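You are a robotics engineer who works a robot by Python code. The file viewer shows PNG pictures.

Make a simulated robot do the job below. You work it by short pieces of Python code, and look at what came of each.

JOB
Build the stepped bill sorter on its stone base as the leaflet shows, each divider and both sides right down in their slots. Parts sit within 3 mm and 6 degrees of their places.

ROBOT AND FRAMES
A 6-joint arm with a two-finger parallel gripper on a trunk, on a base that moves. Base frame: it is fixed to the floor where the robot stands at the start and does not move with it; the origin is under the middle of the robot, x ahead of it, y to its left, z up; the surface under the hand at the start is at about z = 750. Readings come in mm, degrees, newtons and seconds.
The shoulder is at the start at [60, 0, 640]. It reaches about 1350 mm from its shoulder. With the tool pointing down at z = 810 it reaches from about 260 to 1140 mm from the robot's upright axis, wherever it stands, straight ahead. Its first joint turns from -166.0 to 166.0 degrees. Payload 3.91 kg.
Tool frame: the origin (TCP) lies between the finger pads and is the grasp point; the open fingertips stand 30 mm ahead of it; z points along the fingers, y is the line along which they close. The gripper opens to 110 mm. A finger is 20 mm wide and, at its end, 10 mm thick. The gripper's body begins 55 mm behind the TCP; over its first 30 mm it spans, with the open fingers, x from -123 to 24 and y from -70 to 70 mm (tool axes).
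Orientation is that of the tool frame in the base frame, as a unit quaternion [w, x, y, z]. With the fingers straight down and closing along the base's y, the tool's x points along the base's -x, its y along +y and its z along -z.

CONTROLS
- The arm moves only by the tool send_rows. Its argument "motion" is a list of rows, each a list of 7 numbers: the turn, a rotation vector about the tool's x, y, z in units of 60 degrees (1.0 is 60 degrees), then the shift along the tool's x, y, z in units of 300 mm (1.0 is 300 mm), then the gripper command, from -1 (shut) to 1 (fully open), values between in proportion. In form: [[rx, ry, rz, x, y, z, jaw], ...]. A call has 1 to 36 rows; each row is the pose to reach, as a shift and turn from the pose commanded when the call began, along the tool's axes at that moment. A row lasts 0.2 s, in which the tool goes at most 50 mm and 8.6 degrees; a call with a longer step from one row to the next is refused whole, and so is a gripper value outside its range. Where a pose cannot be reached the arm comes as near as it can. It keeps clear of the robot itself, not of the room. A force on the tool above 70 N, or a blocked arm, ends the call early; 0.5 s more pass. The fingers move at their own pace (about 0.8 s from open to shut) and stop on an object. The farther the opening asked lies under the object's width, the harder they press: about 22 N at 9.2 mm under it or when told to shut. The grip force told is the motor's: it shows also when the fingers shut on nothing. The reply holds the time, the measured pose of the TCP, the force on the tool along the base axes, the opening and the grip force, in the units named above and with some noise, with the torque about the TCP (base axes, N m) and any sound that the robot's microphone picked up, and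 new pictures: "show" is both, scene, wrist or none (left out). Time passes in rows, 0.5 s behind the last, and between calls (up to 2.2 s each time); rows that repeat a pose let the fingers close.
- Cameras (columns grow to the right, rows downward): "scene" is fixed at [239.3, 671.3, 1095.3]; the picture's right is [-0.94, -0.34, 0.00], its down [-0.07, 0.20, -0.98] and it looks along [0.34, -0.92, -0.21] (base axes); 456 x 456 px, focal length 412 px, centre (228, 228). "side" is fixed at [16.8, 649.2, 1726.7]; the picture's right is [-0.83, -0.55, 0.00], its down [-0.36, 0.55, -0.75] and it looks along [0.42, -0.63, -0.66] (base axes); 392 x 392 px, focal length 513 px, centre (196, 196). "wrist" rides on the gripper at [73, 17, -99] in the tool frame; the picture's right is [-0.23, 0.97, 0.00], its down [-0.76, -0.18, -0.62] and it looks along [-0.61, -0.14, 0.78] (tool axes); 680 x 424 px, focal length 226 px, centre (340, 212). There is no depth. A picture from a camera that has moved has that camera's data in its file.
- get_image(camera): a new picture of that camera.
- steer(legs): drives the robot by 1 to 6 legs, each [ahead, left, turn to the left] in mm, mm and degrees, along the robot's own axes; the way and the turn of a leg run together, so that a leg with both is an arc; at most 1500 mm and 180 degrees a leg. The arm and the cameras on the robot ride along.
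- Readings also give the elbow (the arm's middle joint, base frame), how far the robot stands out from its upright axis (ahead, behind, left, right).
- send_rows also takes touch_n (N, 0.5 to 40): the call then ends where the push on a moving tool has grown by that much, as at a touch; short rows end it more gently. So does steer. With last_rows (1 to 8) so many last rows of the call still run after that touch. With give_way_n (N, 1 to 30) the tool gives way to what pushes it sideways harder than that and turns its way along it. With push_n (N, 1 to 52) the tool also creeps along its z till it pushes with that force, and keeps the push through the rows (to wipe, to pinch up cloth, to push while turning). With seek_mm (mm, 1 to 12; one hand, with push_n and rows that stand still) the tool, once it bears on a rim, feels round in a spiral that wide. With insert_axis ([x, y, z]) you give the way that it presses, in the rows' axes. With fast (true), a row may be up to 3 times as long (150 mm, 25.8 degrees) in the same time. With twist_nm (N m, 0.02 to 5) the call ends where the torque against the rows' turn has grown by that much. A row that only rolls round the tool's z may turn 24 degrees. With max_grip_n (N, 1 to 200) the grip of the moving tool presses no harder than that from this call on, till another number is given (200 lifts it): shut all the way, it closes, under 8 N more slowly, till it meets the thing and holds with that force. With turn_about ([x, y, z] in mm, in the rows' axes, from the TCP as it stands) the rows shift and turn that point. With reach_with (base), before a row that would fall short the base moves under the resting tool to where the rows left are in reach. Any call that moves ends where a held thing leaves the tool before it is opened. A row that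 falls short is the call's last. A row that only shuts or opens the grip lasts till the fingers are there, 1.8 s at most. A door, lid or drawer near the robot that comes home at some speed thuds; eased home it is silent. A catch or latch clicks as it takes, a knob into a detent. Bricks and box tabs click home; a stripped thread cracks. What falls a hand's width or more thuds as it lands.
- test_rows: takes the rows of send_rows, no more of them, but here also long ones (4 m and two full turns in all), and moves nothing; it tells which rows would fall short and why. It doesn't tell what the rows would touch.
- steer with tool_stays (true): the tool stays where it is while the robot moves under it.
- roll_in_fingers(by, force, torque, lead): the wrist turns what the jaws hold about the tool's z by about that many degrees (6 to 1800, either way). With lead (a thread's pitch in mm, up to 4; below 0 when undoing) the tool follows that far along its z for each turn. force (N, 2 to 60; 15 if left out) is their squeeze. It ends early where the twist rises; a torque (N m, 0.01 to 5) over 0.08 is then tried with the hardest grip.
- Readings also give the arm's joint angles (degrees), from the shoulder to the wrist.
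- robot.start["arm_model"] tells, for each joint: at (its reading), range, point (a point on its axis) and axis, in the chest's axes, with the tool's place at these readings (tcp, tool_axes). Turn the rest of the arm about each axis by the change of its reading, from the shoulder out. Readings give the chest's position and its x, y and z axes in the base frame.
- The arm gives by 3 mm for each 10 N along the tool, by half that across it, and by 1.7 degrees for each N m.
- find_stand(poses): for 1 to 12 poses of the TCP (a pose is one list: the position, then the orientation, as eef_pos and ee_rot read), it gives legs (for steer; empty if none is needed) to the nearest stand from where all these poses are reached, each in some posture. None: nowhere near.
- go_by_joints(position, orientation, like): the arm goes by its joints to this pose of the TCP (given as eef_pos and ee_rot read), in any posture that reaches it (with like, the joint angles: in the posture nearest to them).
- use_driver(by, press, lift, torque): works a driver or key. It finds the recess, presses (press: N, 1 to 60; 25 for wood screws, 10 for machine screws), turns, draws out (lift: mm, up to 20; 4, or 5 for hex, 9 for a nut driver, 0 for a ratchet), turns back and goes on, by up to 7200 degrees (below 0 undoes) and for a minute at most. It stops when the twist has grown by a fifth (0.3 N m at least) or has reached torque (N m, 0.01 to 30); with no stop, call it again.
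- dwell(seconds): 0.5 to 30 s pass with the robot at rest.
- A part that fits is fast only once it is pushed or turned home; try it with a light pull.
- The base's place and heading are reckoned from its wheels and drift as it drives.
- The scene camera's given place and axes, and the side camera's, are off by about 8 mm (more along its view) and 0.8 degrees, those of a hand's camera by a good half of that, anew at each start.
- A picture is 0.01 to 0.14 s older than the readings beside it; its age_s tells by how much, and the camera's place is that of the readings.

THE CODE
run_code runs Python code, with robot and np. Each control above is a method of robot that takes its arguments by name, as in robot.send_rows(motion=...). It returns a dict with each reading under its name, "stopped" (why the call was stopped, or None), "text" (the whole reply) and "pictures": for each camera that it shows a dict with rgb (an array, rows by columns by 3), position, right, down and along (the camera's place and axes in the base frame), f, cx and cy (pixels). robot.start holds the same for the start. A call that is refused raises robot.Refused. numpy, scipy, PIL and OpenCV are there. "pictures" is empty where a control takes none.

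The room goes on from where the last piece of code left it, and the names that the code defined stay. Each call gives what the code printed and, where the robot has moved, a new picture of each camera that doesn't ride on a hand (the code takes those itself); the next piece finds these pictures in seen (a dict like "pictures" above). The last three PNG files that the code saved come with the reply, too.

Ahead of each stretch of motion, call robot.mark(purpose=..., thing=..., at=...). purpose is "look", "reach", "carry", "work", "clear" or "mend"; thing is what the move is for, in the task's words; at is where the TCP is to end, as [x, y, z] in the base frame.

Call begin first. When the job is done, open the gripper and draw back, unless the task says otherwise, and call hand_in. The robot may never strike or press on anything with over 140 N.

Request:
begin()

```text
The code runs in /workdir/runs/start0.
t: 0.0
eef_pos: [529.0, -269.4, 1013.7]
ee_rot: [-0.001, 0.0, 1.0, 0.0]
force: [0.1, 0.3, -0.6]
moment: [-0.02, -0.03, -0.03]
grip_width: 110.0
grip_force: 0.0
joint angles: [29.9, -5.5, 0.0, 101.8, 0.0, 83.6, -29.9]
elbow: [53.0, 7.2, 1236.0]
robot x, y, heading: [2.6, -1.0, 0.2]
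stands out: [654.0, 305.0, 305.0, 339.0]
chest position: [62.5, 0.3, 639.2]
chest axes: [[1.0, 0.0, -0.0024], [0.0, 1.0, 0.0008], [0.0024, -0.0008, 1.0]]
at 0 s; pictures: scene, side
```

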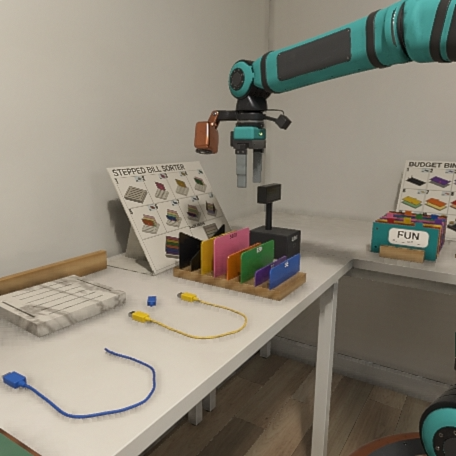

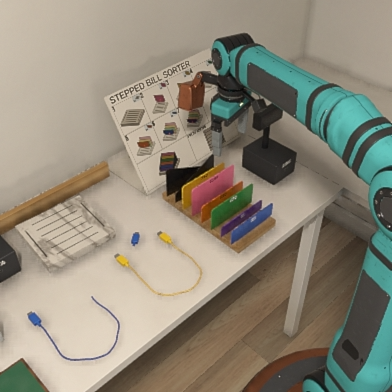

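```python
from PIL import Image
print(robot.start.keys())
for k,v in robot.start.items():
    if k!='pictures': print(k, v)
def save(p,name,s=1,box=None):
    im=Image.fromarray(p['rgb'] if isinstance(p,dict) else p)
    if box: im=im.crop(box)
    im=im.resize((int(im.width*s),int(im.height*s)),Image.LANCZOS)
    im.save(name)
r=robot.get_image(camera='wrist')
print(r.keys())
w0=r['pictures']['wrist']
print({k:v for k,v in w0.items() if k!='rgb'})
save(w0,'w0.png',2)
save(robot.start['pictures']['scene'],'sc0.png',3)
save(robot.start['pictures']['side'],'sd0.png',3)
```

```text
dict_keys(['stopped', 'text', 't', 'eef_pos', 'ee_rot', 'force', 'moment', 'grip_width', 'grip_force', 'joint angles', 'elbow', 'robot x, y, heading', 'stands out', 'chest position', 'chest axes', 'pictures', 'arm_model'])
stopped None
text t: 0.0
eef_pos: [529.0, -269.4, 1013.7]
ee_rot: [-0.001, 0.0, 1.0, 0.0]
force: [0.1, 0.3, -0.6]
moment: [-0.02, -0.03, -0.03]
grip_width: 110.0
grip_force: 0.0
joint angles: [29.9, -5.5, 0.0, 101.8, 0.0, 83.6, -29.9]
elbow: [53.0, 7.2, 1236.0]
robot x, y, heading: [2.6, -1.0, 0.2]
stands out: [654.0, 305.0, 305.0, 339.0]
chest position: [62.5, 0.3, 639.2]
chest axes: [[1.0, 0.0, -0.0024], [0.0, 1.0, 0.0008], [0.0024, -0.0008, 1.0]]
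t 0.0
eef_pos [529.0, -269.4, 1013.7]
ee_rot [-0.001, 0.0, 1.0, 0.0]
force [0.1, 0.3, -0.6]
moment [-0.02, -0.03, -0.03]
grip_width 110.0
grip_force 0.0
joint angles [29.9, -5.5, 0.0, 101.8, 0.0, 83.6, -29.9]
elbow [53.0, 7.2, 1236.0]
robot x, y, heading [2.6, -1.0, 0.2]
stands out [654.0, 305.0, 305.0, 339.0]
chest position [62.5, 0.3, 639.2]
chest axes [[1.0, 0.0, -0.0024], [0.0, 1.0, 0.0008], [0.0024, -0.0008, 1.0]]
arm_model {'at': [29.85, -5.48, 0.0, 101.77, 0.03, 83.65, -29.85], 'range': [[-164.0, 164.0], [-84.0, 118.0], [0.0, 0.0], [2.0, 147.0], [-164.0, 164.0], [-115.0, 115.0], [-172.0, 172.0]], 'point': [[-1.2, 0.4, -149.3], [-1.5, 0.5, 0.7], [-16.6, 9.1, 177.7], [-12.0, 6.2, 595.1], [143.2, -82.9, 622.4], [464.1, -267.0, 582.5], [464.4, -267.1, 512.5]], 'axis': [[0.0024, -0.0008, -1.0], [0.4977, 0.8673, 0.0005], [0.0, 0.0, 0.0], [0.4977, 0.8673, 0.0005], [0.8624, -0.4948, -0.1071], [0.4978, 0.8673, 0.001], [0.0036, -0.0008, -1.0]], 'slides': [False, False, False, False, False, False, False], 'tcp': [464.9, -267.2, 377.5], 'tool_axes': [[-1.0, 0.0, -0.0036], [0.0, 1.0, -0.0008], [0.0036, -0.0008, -1.0]]}
dict_keys(['stopped', 'text', 'taken', 'pictures'])
{'position': array([ 457.1, -252.1, 1112.6]), 'right': array([0.2276, 0.9737, 0.0011]), 'down': array([ 0.762 , -0.1789,  0.6224]), 'along': array([ 0.6063, -0.1408, -0.7827]), 'f': 226.3, 'cx': 340.0, 'cy': 212.0, 'age_s': 0.143}
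at 0 s; pictures: w0.png, sc0.png, sd0.png
```

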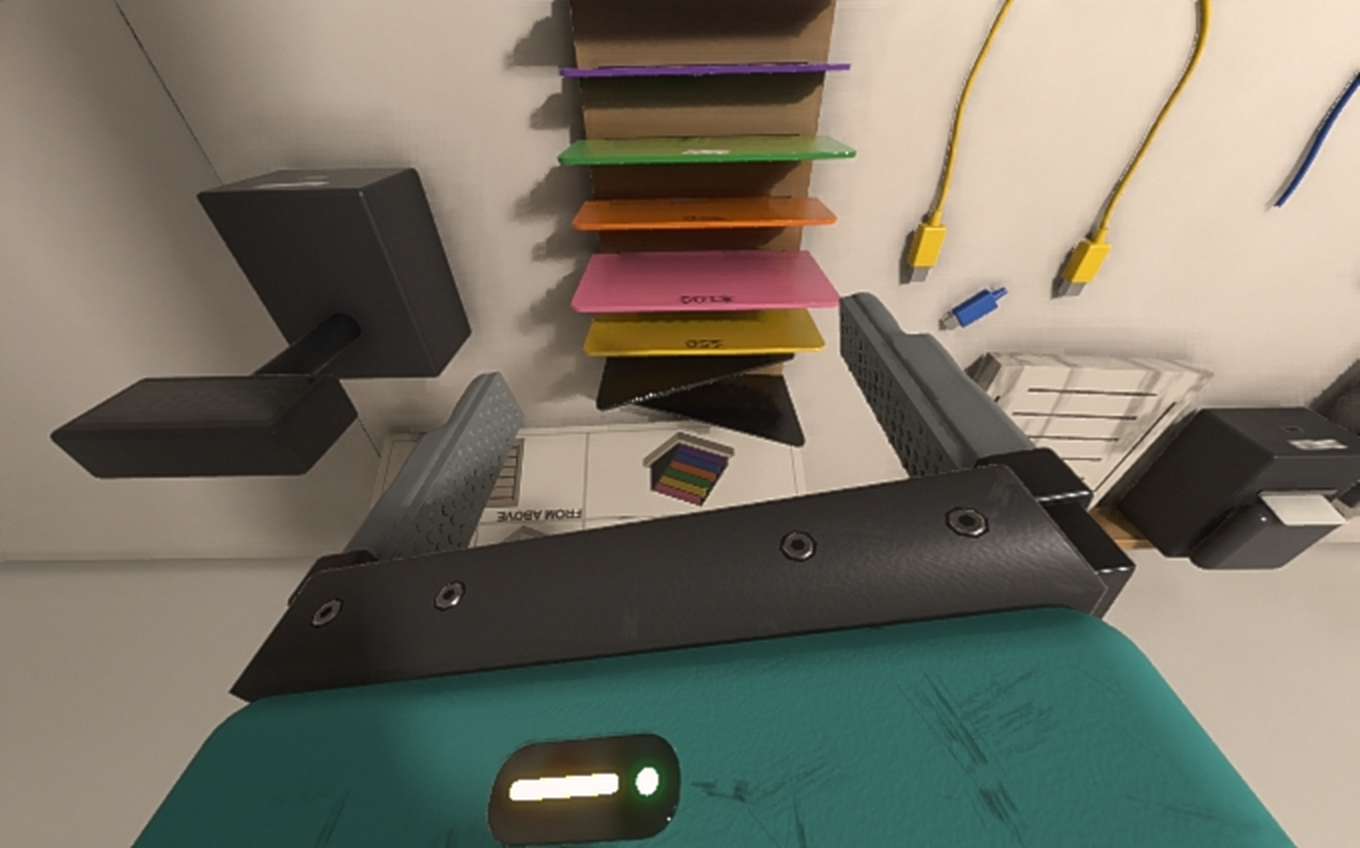

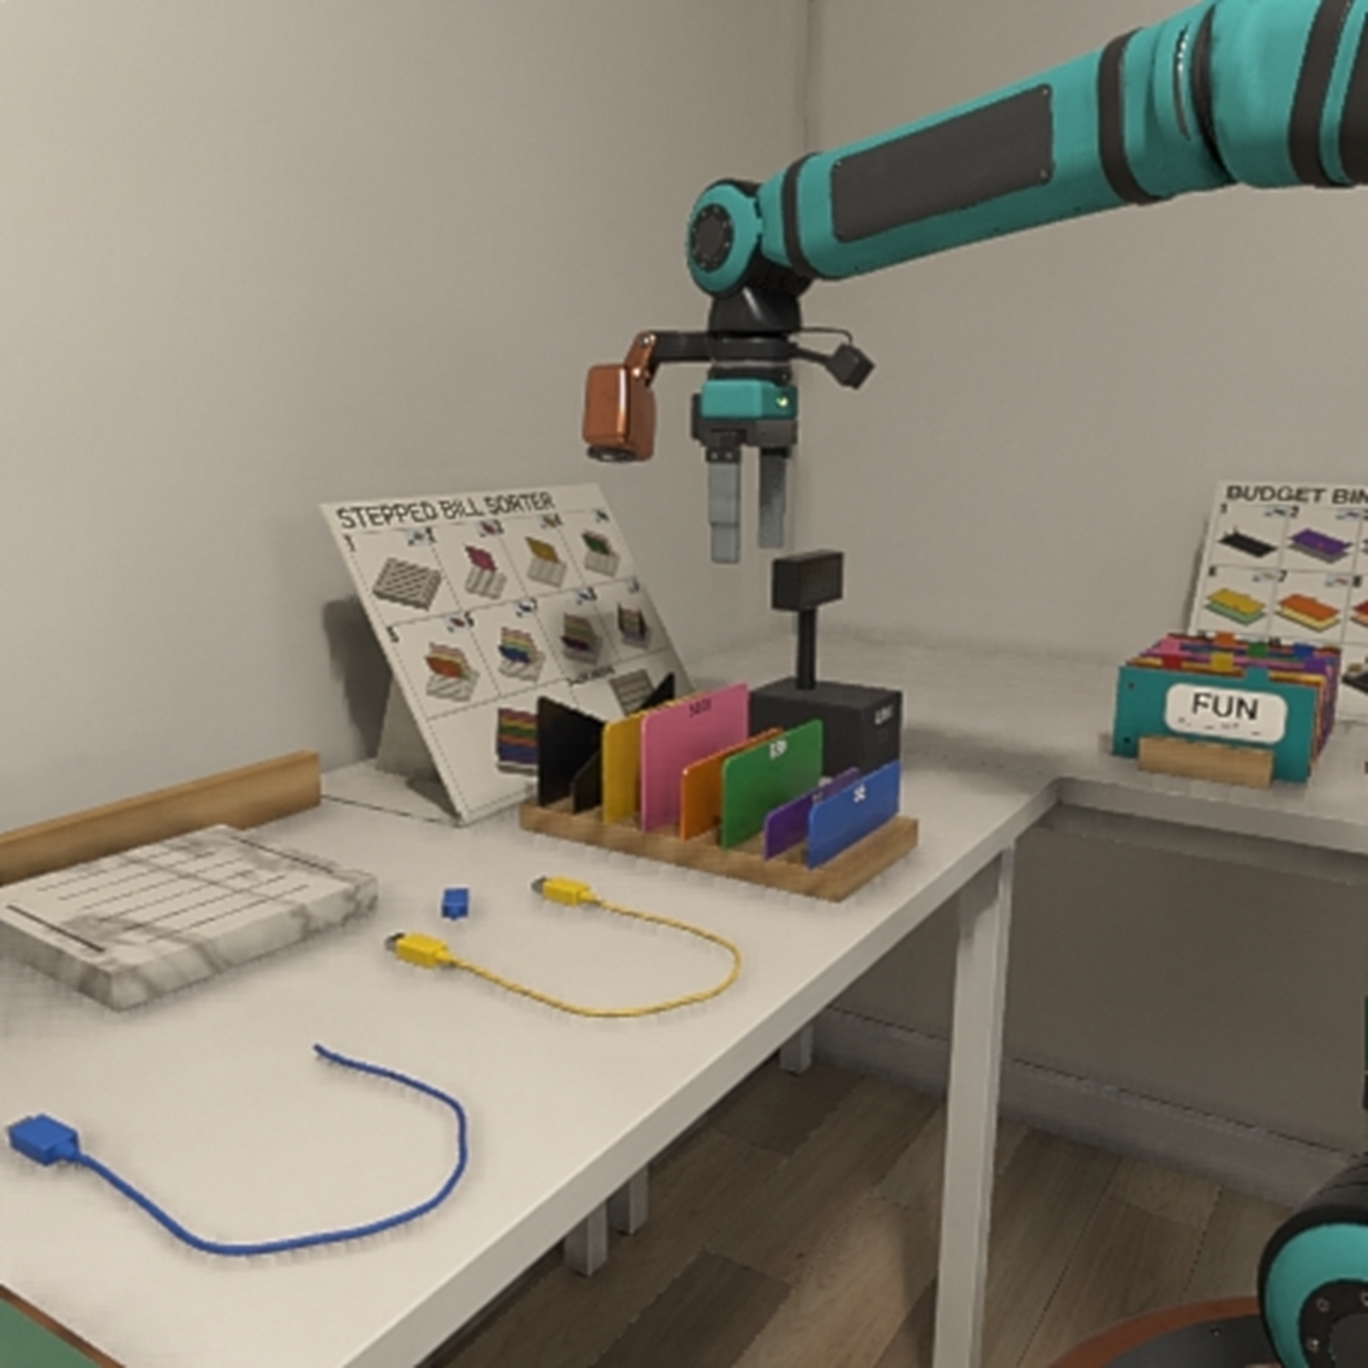

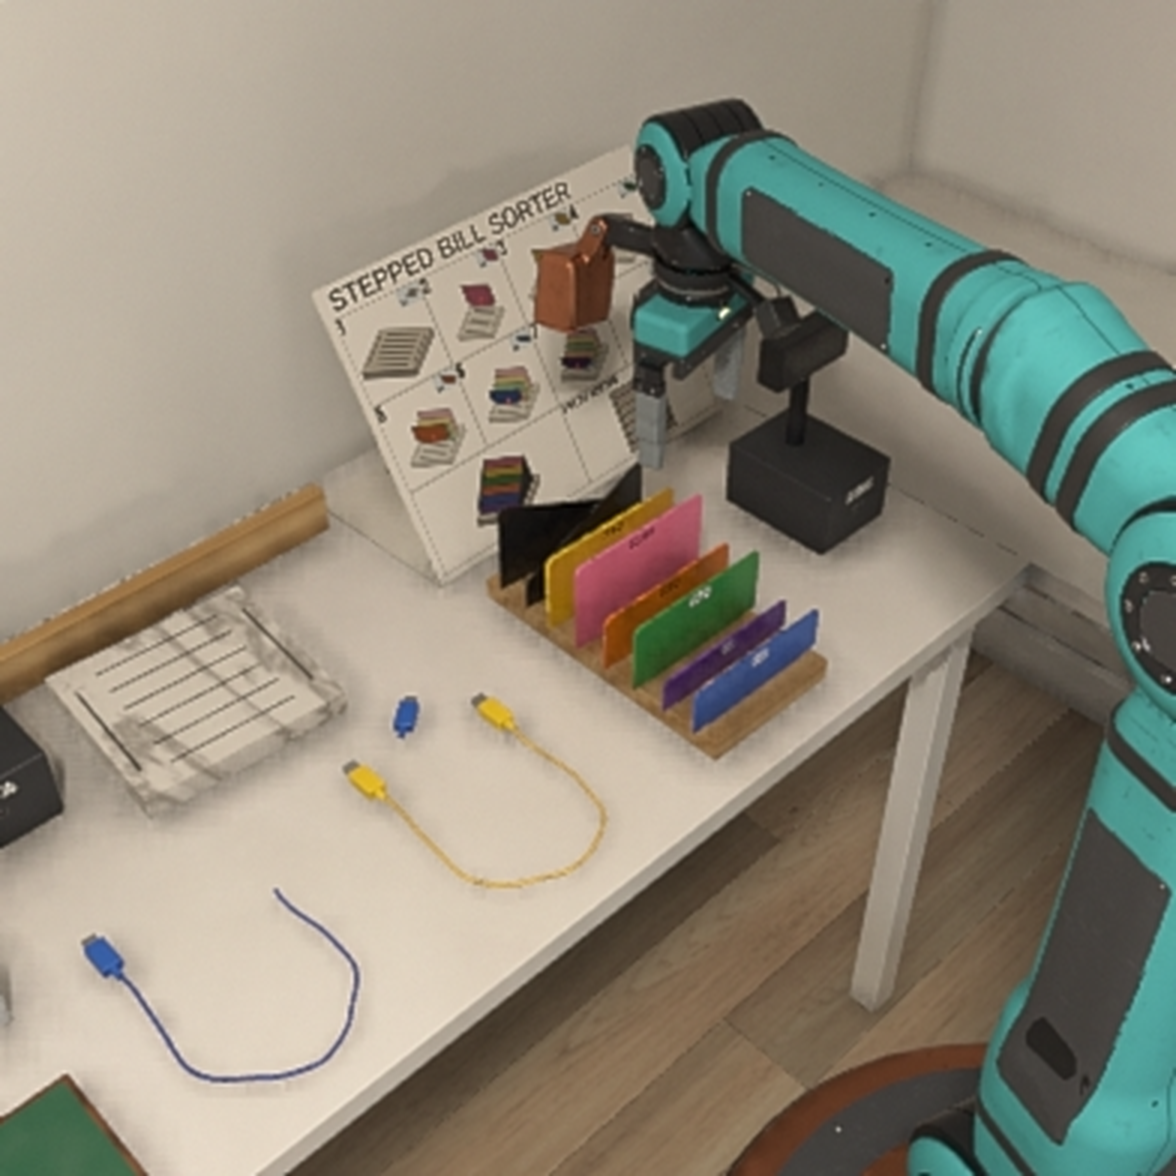

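```python
import cv2
def grab(cam,n=8):
    ps=[robot.get_image(camera=cam)['pictures'][cam] for _ in range(n)]
    p=dict(ps[-1]); p['rgbf']=np.mean([q['rgb'].astype(float) for q in ps],0); p['rgb']=np.clip(p['rgbf']+.5,0,255).astype(np.uint8)
    p['position']=np.mean([q['position'] for q in ps],0)
    for k in ('right','down','along'): 
        v=np.mean([q[k] for q in ps],0); p[k]=v/np.linalg.norm(v)
    p['sd']=np.std([q['rgb'].astype(float) for q in ps],0).mean()
    return p
SC=grab('scene',12); SD=grab('side',12); W0=grab('wrist',12)
print(SC['sd'],SD['sd'],W0['sd'])
for p in (SC,SD,W0): print({k:v for k,v in p.items() if k not in('rgb','rgbf')})
save(SC,'a.png',9,(100,155,240,280))
save(SD,'b.png',9,(100,45,245,200))
save(SD,'c.png',10,(5,185,125,280))
```

```text
0.7167816472080936 0.7166436722383297 5.317957681922482
{'position': array([ 239.3,  671.3, 1095.3]), 'right': array([-0.93904964, -0.34378157,  0.        ]), 'down': array([-0.07380031,  0.20150085, -0.97670411]), 'along': array([ 0.33578814, -0.91716761, -0.21459242]), 'f': 412.2, 'cx': 228.0, 'cy': 228.0, 'age_s': 0.137, 'sd': np.float64(0.7167816472080936)}
{'position': array([  16.8,  649.2, 1726.7]), 'right': array([-0.83218873, -0.55449249,  0.        ]), 'down': array([-0.36427971,  0.54666956, -0.75395801]), 'along': array([ 0.4181092 , -0.62741381, -0.65691446]), 'f': 512.9, 'cx': 196.0, 'cy': 196.0, 'age_s': 0.131, 'sd': np.float64(0.7166436722383297)}
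{'position': array([ 457.1, -252.1, 1112.6]), 'right': array([0.22761199, 0.97375129, 0.00110006]), 'down': array([ 0.7619882 , -0.17889723,  0.62239036]), 'along': array([ 0.60628678, -0.14079693, -0.78268293]), 'f': 226.3, 'cx': 340.0, 'cy': 212.0, 'age_s': 0.143, 'sd': np.float64(5.317957681922482)}
at 0 s; pictures: a.png, b.png, c.png
```

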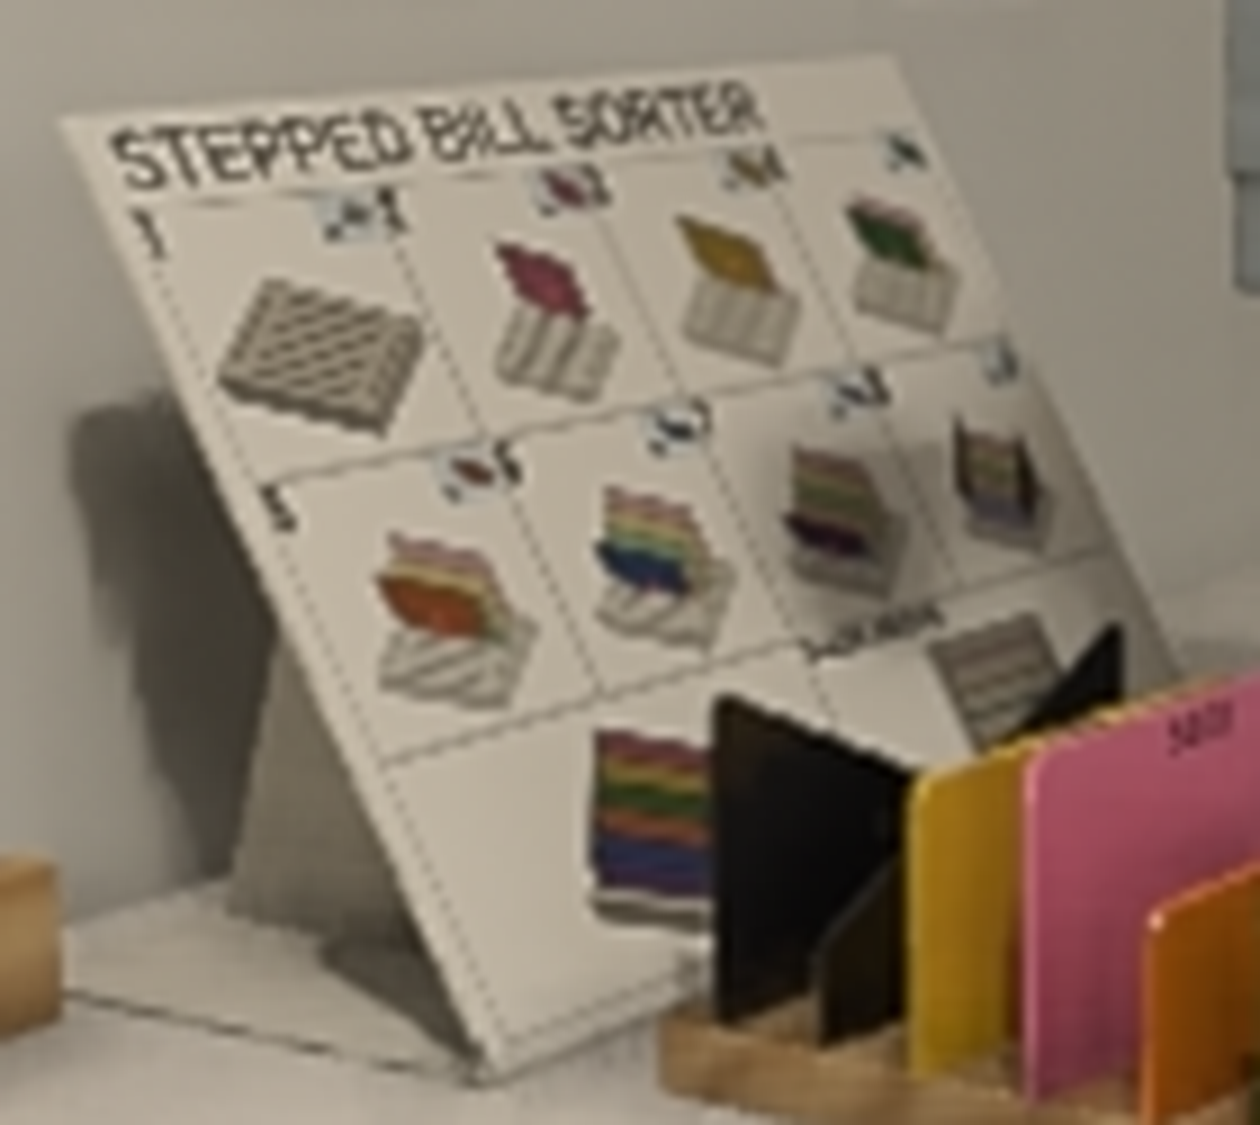

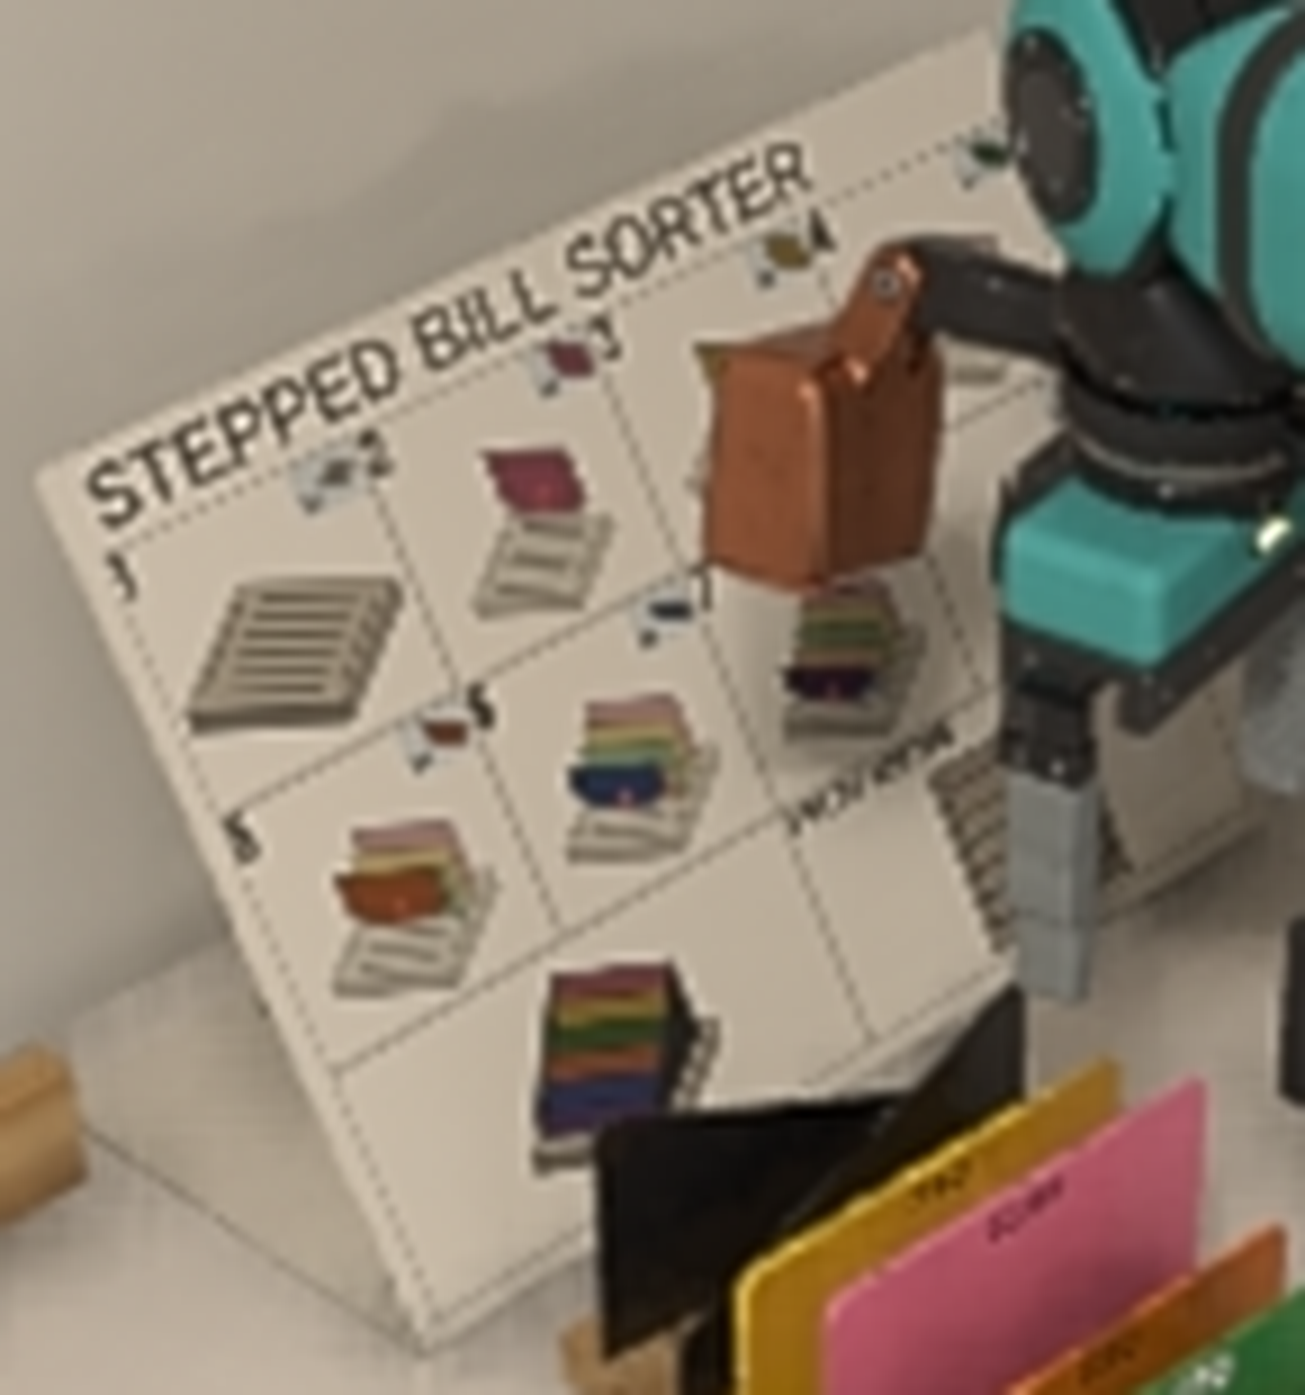

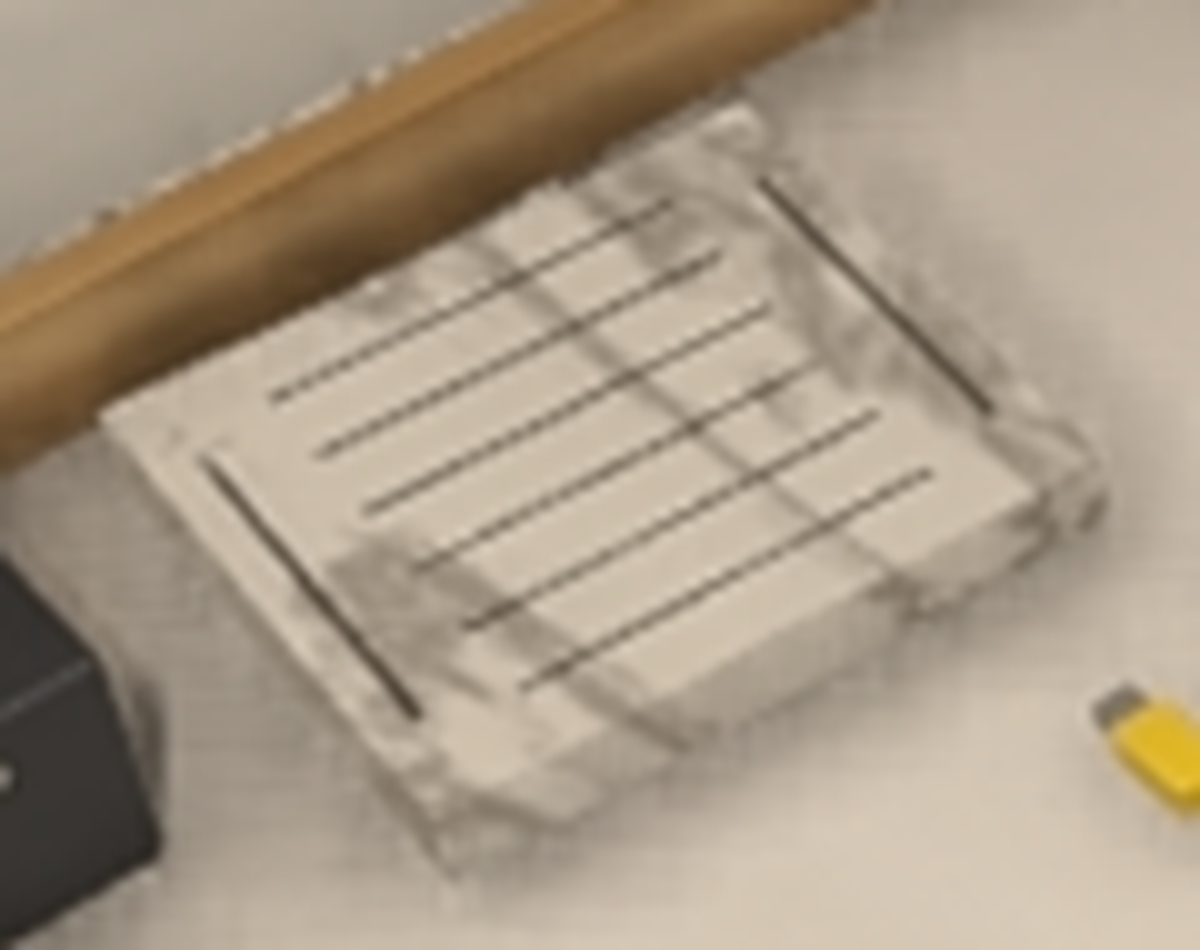

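```python
def ray(p,u,v):
    d=p['along']+p['right']*(u-p['cx'])/p['f']+p['down']*(v-p['cy'])/p['f']
    return np.array(p['position'],float), d/np.linalg.norm(d)
def onz(p,u,v,z):
    o,d=ray(p,u,v); return o+d*(z-o[2])/d[2]
def proj(p,X):
    X=np.atleast_2d(X)-p['position']; z=X@p['along']
    return np.stack([p['cx']+p['f']*(X@p['right'])/z,p['cy']+p['f']*(X@p['down'])/z],-1)
def tri(*obs):
    A=np.zeros((3,3));b=np.zeros(3);rs=[]
    for p,u,v in obs:
        o,d=ray(p,u,v);M=np.eye(3)-np.outer(d,d);A+=M;b+=M@o;rs.append((o,M))
    X=np.linalg.solve(A,b)
    return X,[float(np.linalg.norm(M@(X-o))) for o,M in rs]
np.set_printoptions(precision=1,suppress=True,linewidth=150)
save(W0,'a.png',6,(250,0,460,230))
save(SC,'b.png',9,(165,215,315,310))
save(SD,'c.png',10,(155,145,285,260))
```

```text
at 0 s; pictures: a.png, b.png, c.png
```

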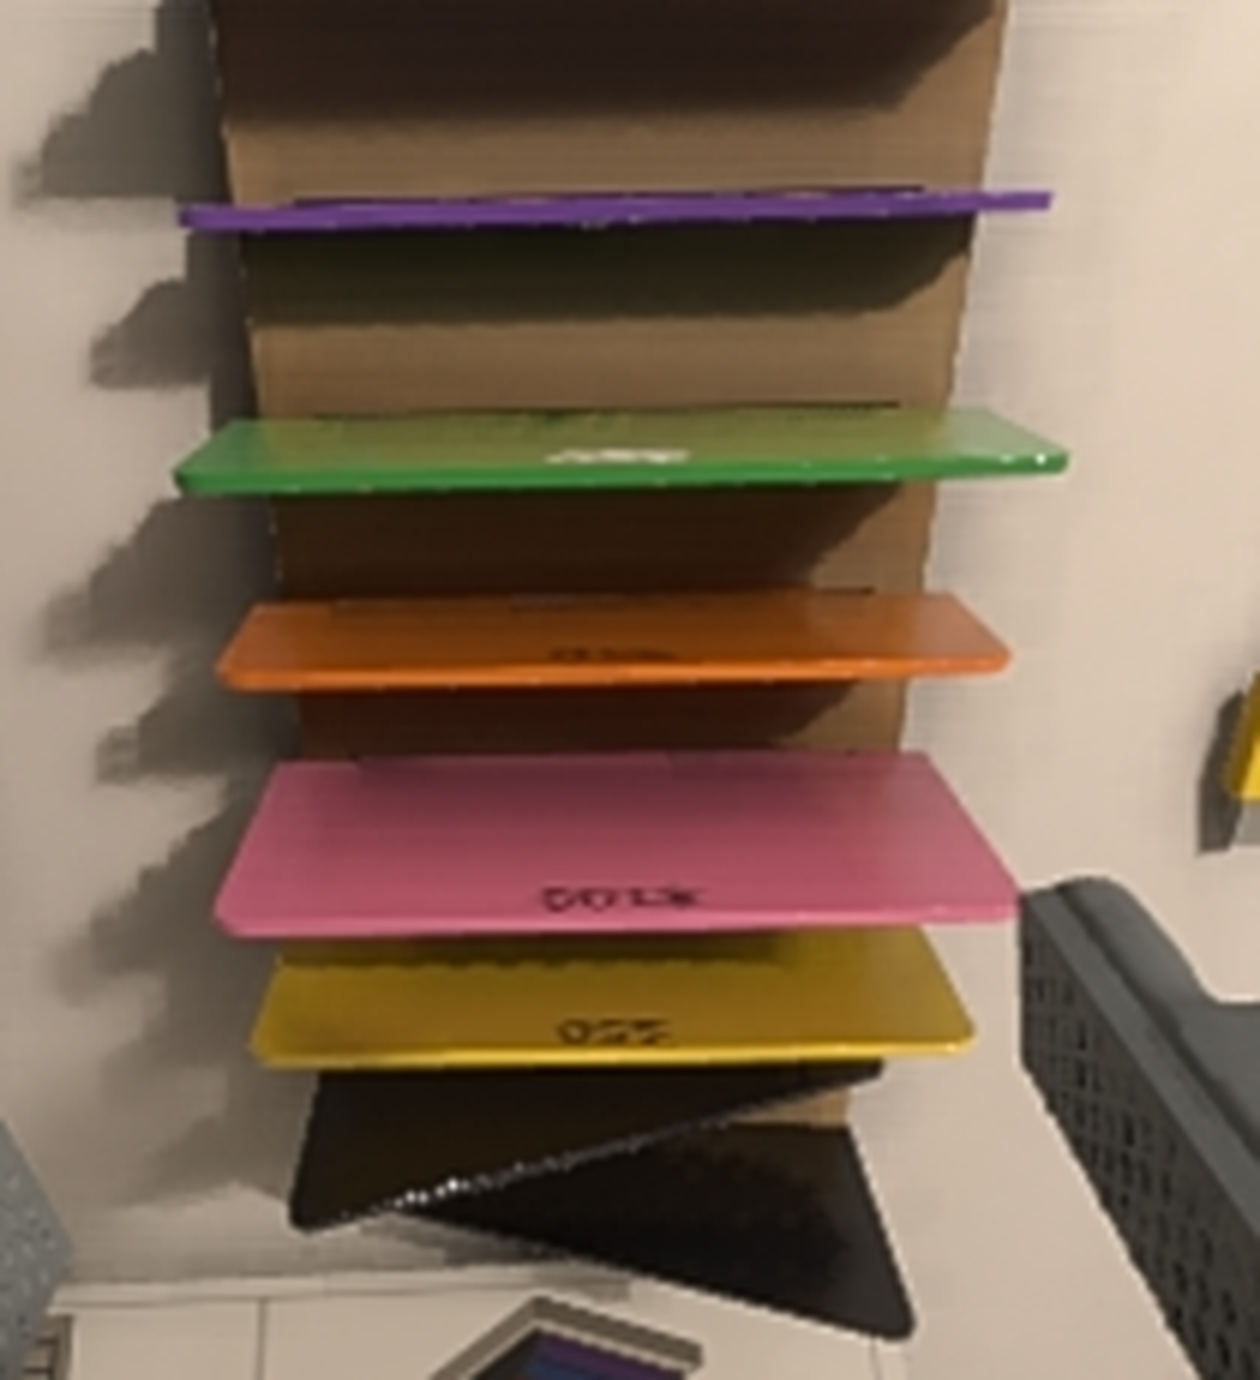

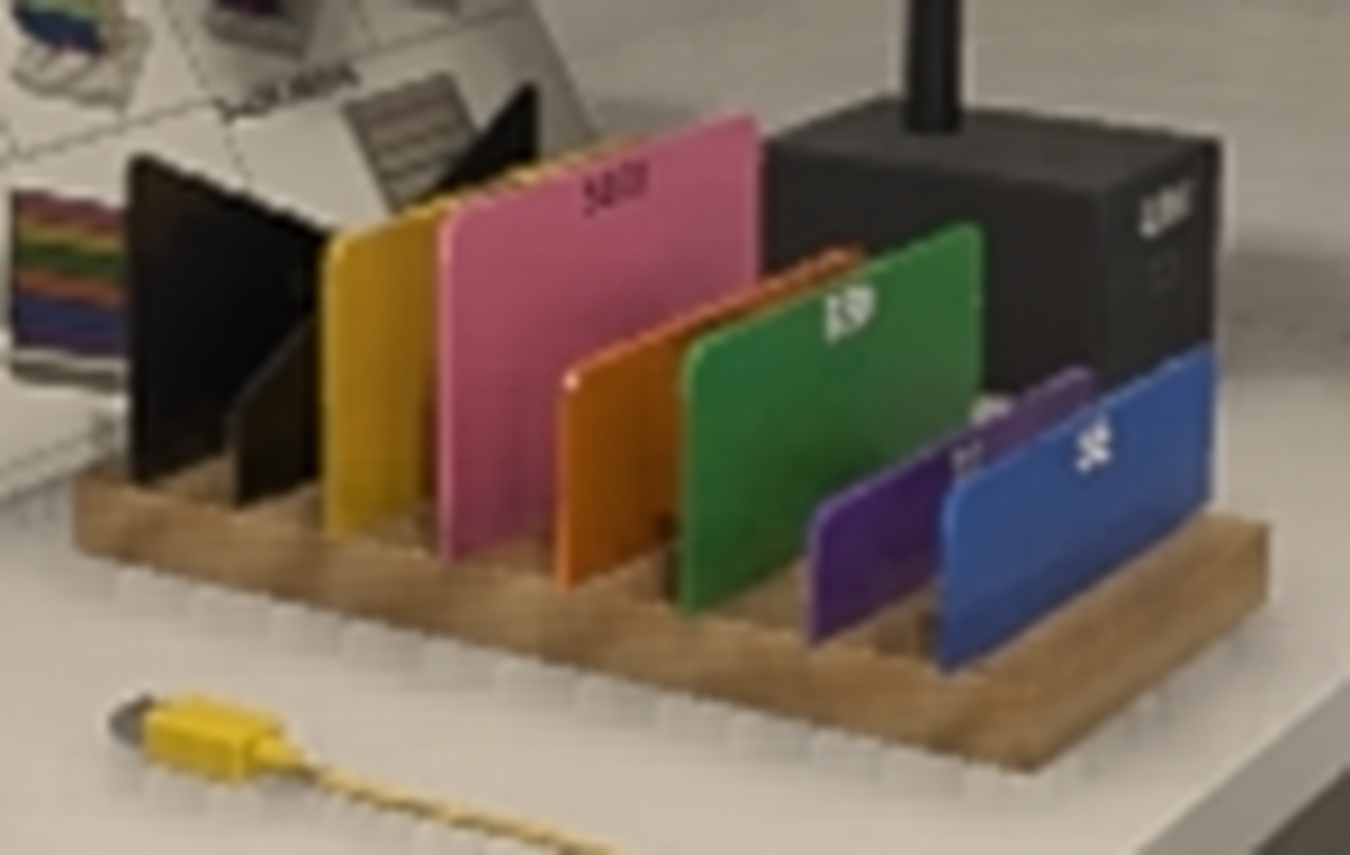

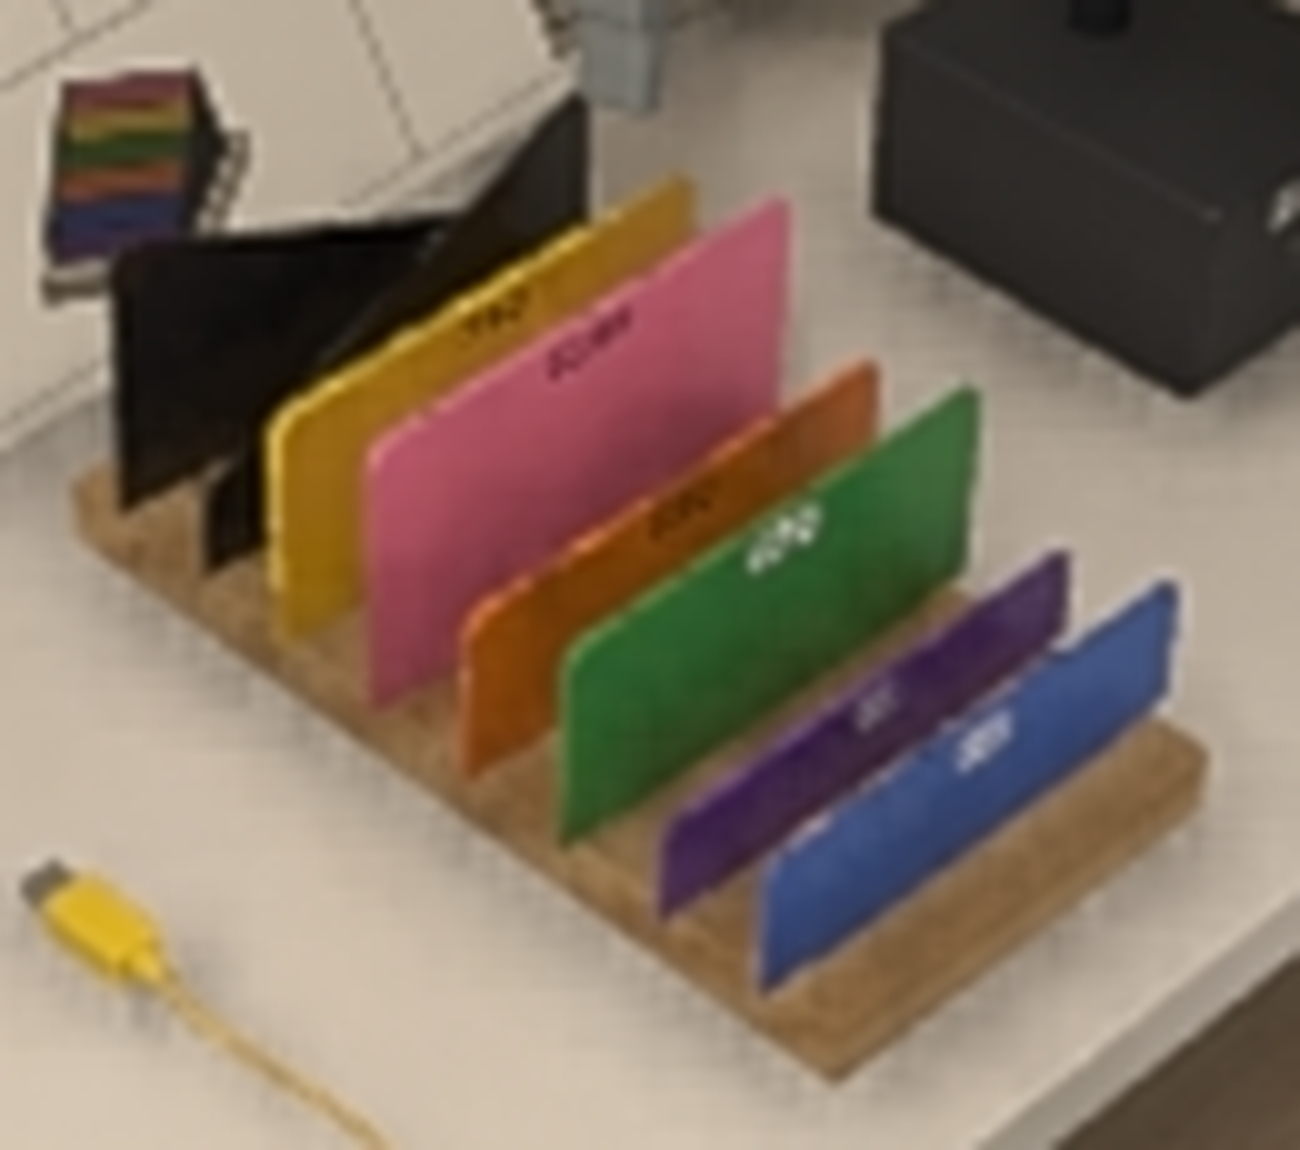

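```python
save(W0,'a.png',9,(470,160,620,270))
save(SC,'b.png',10,(0,265,135,345))
save(W0,'c.png',6,(180,200,420,280))
```

```text
at 0 s; pictures: a.png, b.png, c.png
```

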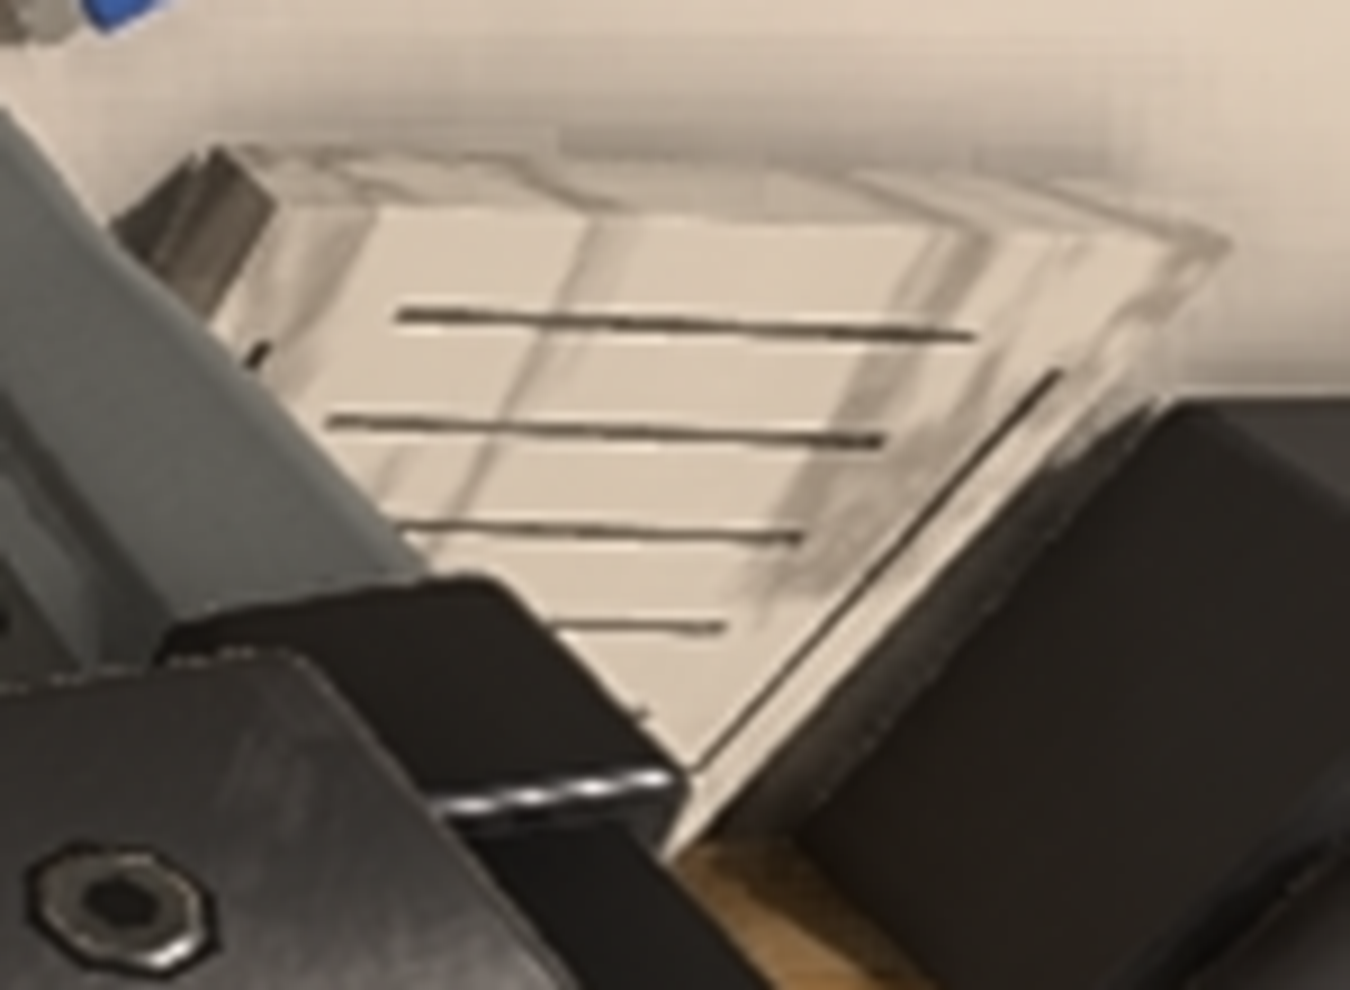

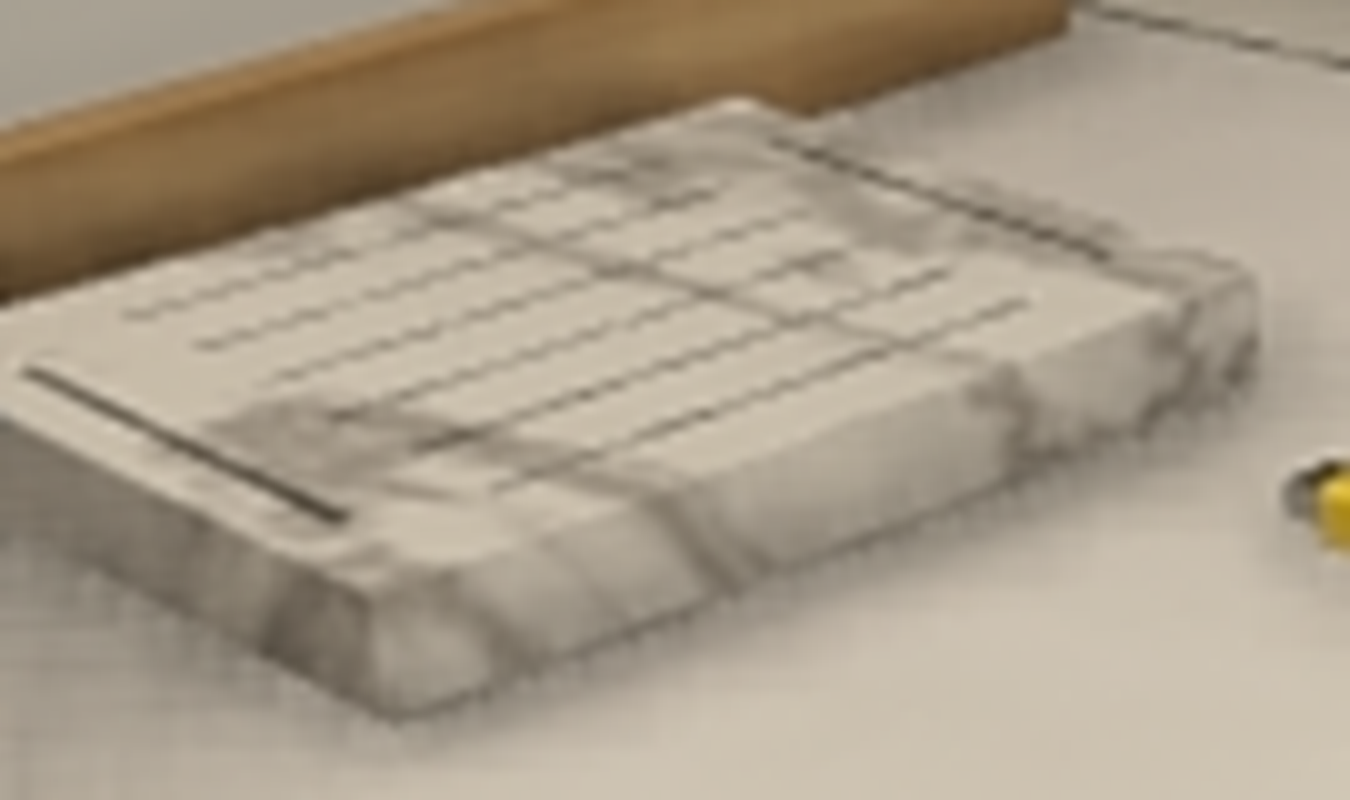

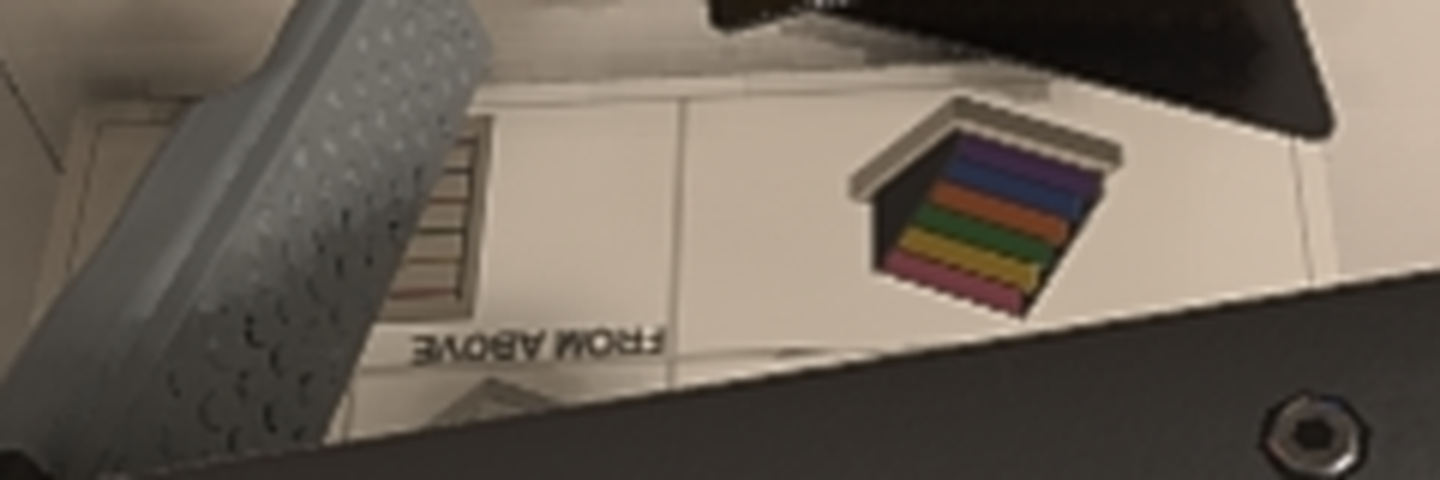

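```python
def C(p,box,s): return lambda x,y:(p,box[0]+x/s,box[1]+y/s)
w=C(W0,(250,0),6); sc=C(SC,(165,215),9); sd=C(SD,(155,145),10)
pts={
'yel+':[w(980,1045),sc(328,240),sd(270,420)],'yel-':[w(247,1062),sd(690,168)],
'pink+':[w(1030,912),sc(443,218),sd(368,450)],'pink-':[w(210,930),sc(757,108),sd(790,190)],
'or+':[w(1015,663),sc(562,365),sd(465,615)],'or-':[w(215,683),sc(860,240),sd(877,355)],
'gr+':[w(1072,465),sc(688,348),sd(563,650)],'gr-':[w(172,485),sc(982,215),sd(978,378)],
'pu+':[w(1053,200),sc(812,508),sd(663,822)],'pu-':[w(180,220),sc(1095,360),sd(1070,543)],
'bl+':[sc(945,490),sd(762,860)],'bl-':[sc(1217,338),sd(1177,573)],
'sideB top':[w(915,1342),sc(133,150),sd(112,250)],'sideA top':[w(290,1232),sc(537,82),sd(587,88)],
'sideA low':[w(882,1072),sc(230,410),sd(205,490)],
'pink+b':[w(920,755),sc(447,565),sd(373,710)],'or+b':[w(948,595),sc(565,590),sd(468,778)],'gr+b':[w(985,410),sc(688,615),sd(563,848)],
'rack f+ t':[sc(1030,700),sd(835,1040)],'rack f+ b':[sc(1030,772),sd(835,1085)],'rack f- t':[sc(1270,525),sd(1208,752)],'rack b+ t':[sc(75,482),sd(72,487)],
}
w2=C(W0,(470,160),9); sc2=C(SC,(0,265),10); sd2=C(SD,(5,185),10)
pts.update({
's1-':[w2(397,316),sc2(1028,300),sd2(932,471)],'s1+':[w2(975,337),sc2(490,490),sd2(521,690)],
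's2-':[w2(327,421),sc2(952,270),sd2(878,411)],'s2+':[w2(886,442),sc2(410,452),sd2(465,631)],
's3+':[w2(803,539),sc2(335,418),sd2(414,574)],'s4+':[w2(726,628),sc2(262,383),sd2(364,516)],
's6+':[sc2(125,318),sd2(271,404)],'s6-':[sc2(650,165),sd2(675,201)],
'L f':[w2(1060,372),sc2(347,520),sd2(420,718)],'L b':[sc2(24,369),sd2(204,457)],
'R f':[w2(267,343),sc2(1112,260),sd2(993,413)],'R b':[sc2(772,141),sd2(759,178)],
'base f+ t':[w2(1232,240),sc2(370,592),sd2(450,810)],'base f- t':[w2(277,205),sc2(1255,272),sd2(1103,462)],'base b- t':[sc2(738,96),sd2(742,98)],
'base f- b':[w2(222,147),sc2(1258,385),sd2(1105,520)],
})
for k,o in pts.items():
    X,e=tri(*o); print(k,X,np.array(e))
```

```text
yel+ [ 620.8 -192.1  854.9] [2.6 1.2 1.4]
yel- [ 585.5 -346.2  856.7] [0.5 0.5]
pink+ [ 585.5 -184.9  866.2] [1.7 1.  1.2]
pink- [ 550.9 -339.8  866.7] [0.7 0.9 1.2]
or+ [ 550.1 -177.7  832.3] [2.1 1.3 1. ]
or- [ 516.2 -331.4  831.2] [0.1 0.3 0.4]
gr+ [ 515.4 -170.7  842.7] [1.4 0.6 1.4]
gr- [ 480.3 -323.2  844.1] [1.1 1.6 0.7]
pu+ [ 480.2 -163.5  807.1] [1.4 0.8 0.8]
pu- [ 445.2 -315.7  807.2] [1.4 1.5 0.9]
bl+ [ 447.  -156.7  817.7] [1. 1.]
bl- [ 409.9 -309.8  818.4] [1.1 1.1]
sideB top [ 688.4 -213.4  869.3] [1.1 0.8 0.5]
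sideA top [ 622.6 -349.   867.2] [0.6 0.6 0.7]
sideA low [ 655.7 -206.2  802. ] [2.4 2.3 2.5]
pink+b [ 585.3 -185.7  772.9] [1.6 1.3 1.5]
or+b [ 549.6 -177.6  773.3] [1.1 1.2 1.3]
gr+b [ 514.1 -168.7  774.2] [0.6 1.  1.2]
rack f+ t [ 423.7 -156.4  767.1] [0.1 0.1]
rack f+ b [ 423.9 -159.   747.7] [0. 0.]
rack f- t [ 391.6 -301.9  769.1] [0.5 0.5]
rack b+ t [ 712.  -218.9  770.4] [0.7 0.7]
s1- [756.6   3.1 774.7] [2.9 3.9 1.9]
s1+ [789.  118.6 775.6] [3.5 4.1 1.7]
s2- [782.2  -5.1 775.1] [3.3 3.5 1.9]
s2+ [815.  111.6 775.8] [3.7 4.  1.2]
s3+ [840.7 104.2 775.7] [3.5 3.9 1. ]
s4+ [866.4  96.8 775.9] [3.8 4.1 0.9]
s6+ [915.1  84.3 780.6] [2.3 2.3]
s6- [889.2 -37.  775. ] [3.4 3.4]
L f [802.6 139.1 776. ] [3.7 4.1 1.4]
L b [917.5 106.4 777.9] [2.5 2.5]
R f [756.1 -22.1 775.3] [2.1 2.  1.2]
R b [873.6 -56.6 776.4] [1.7 1.7]
base f+ t [775.4 158.3 775.6] [4.2 5.9 3.5]
base f- t [722.1 -25.8 774.6] [2.  3.1 1.2]
base b- t [901.  -78.3 777. ] [2.1 2.1]
base f- b [722.9 -24.6 751.2] [1.9 1.9 1.5]
at 0 s; pictures: none, as the robot has not moved
```

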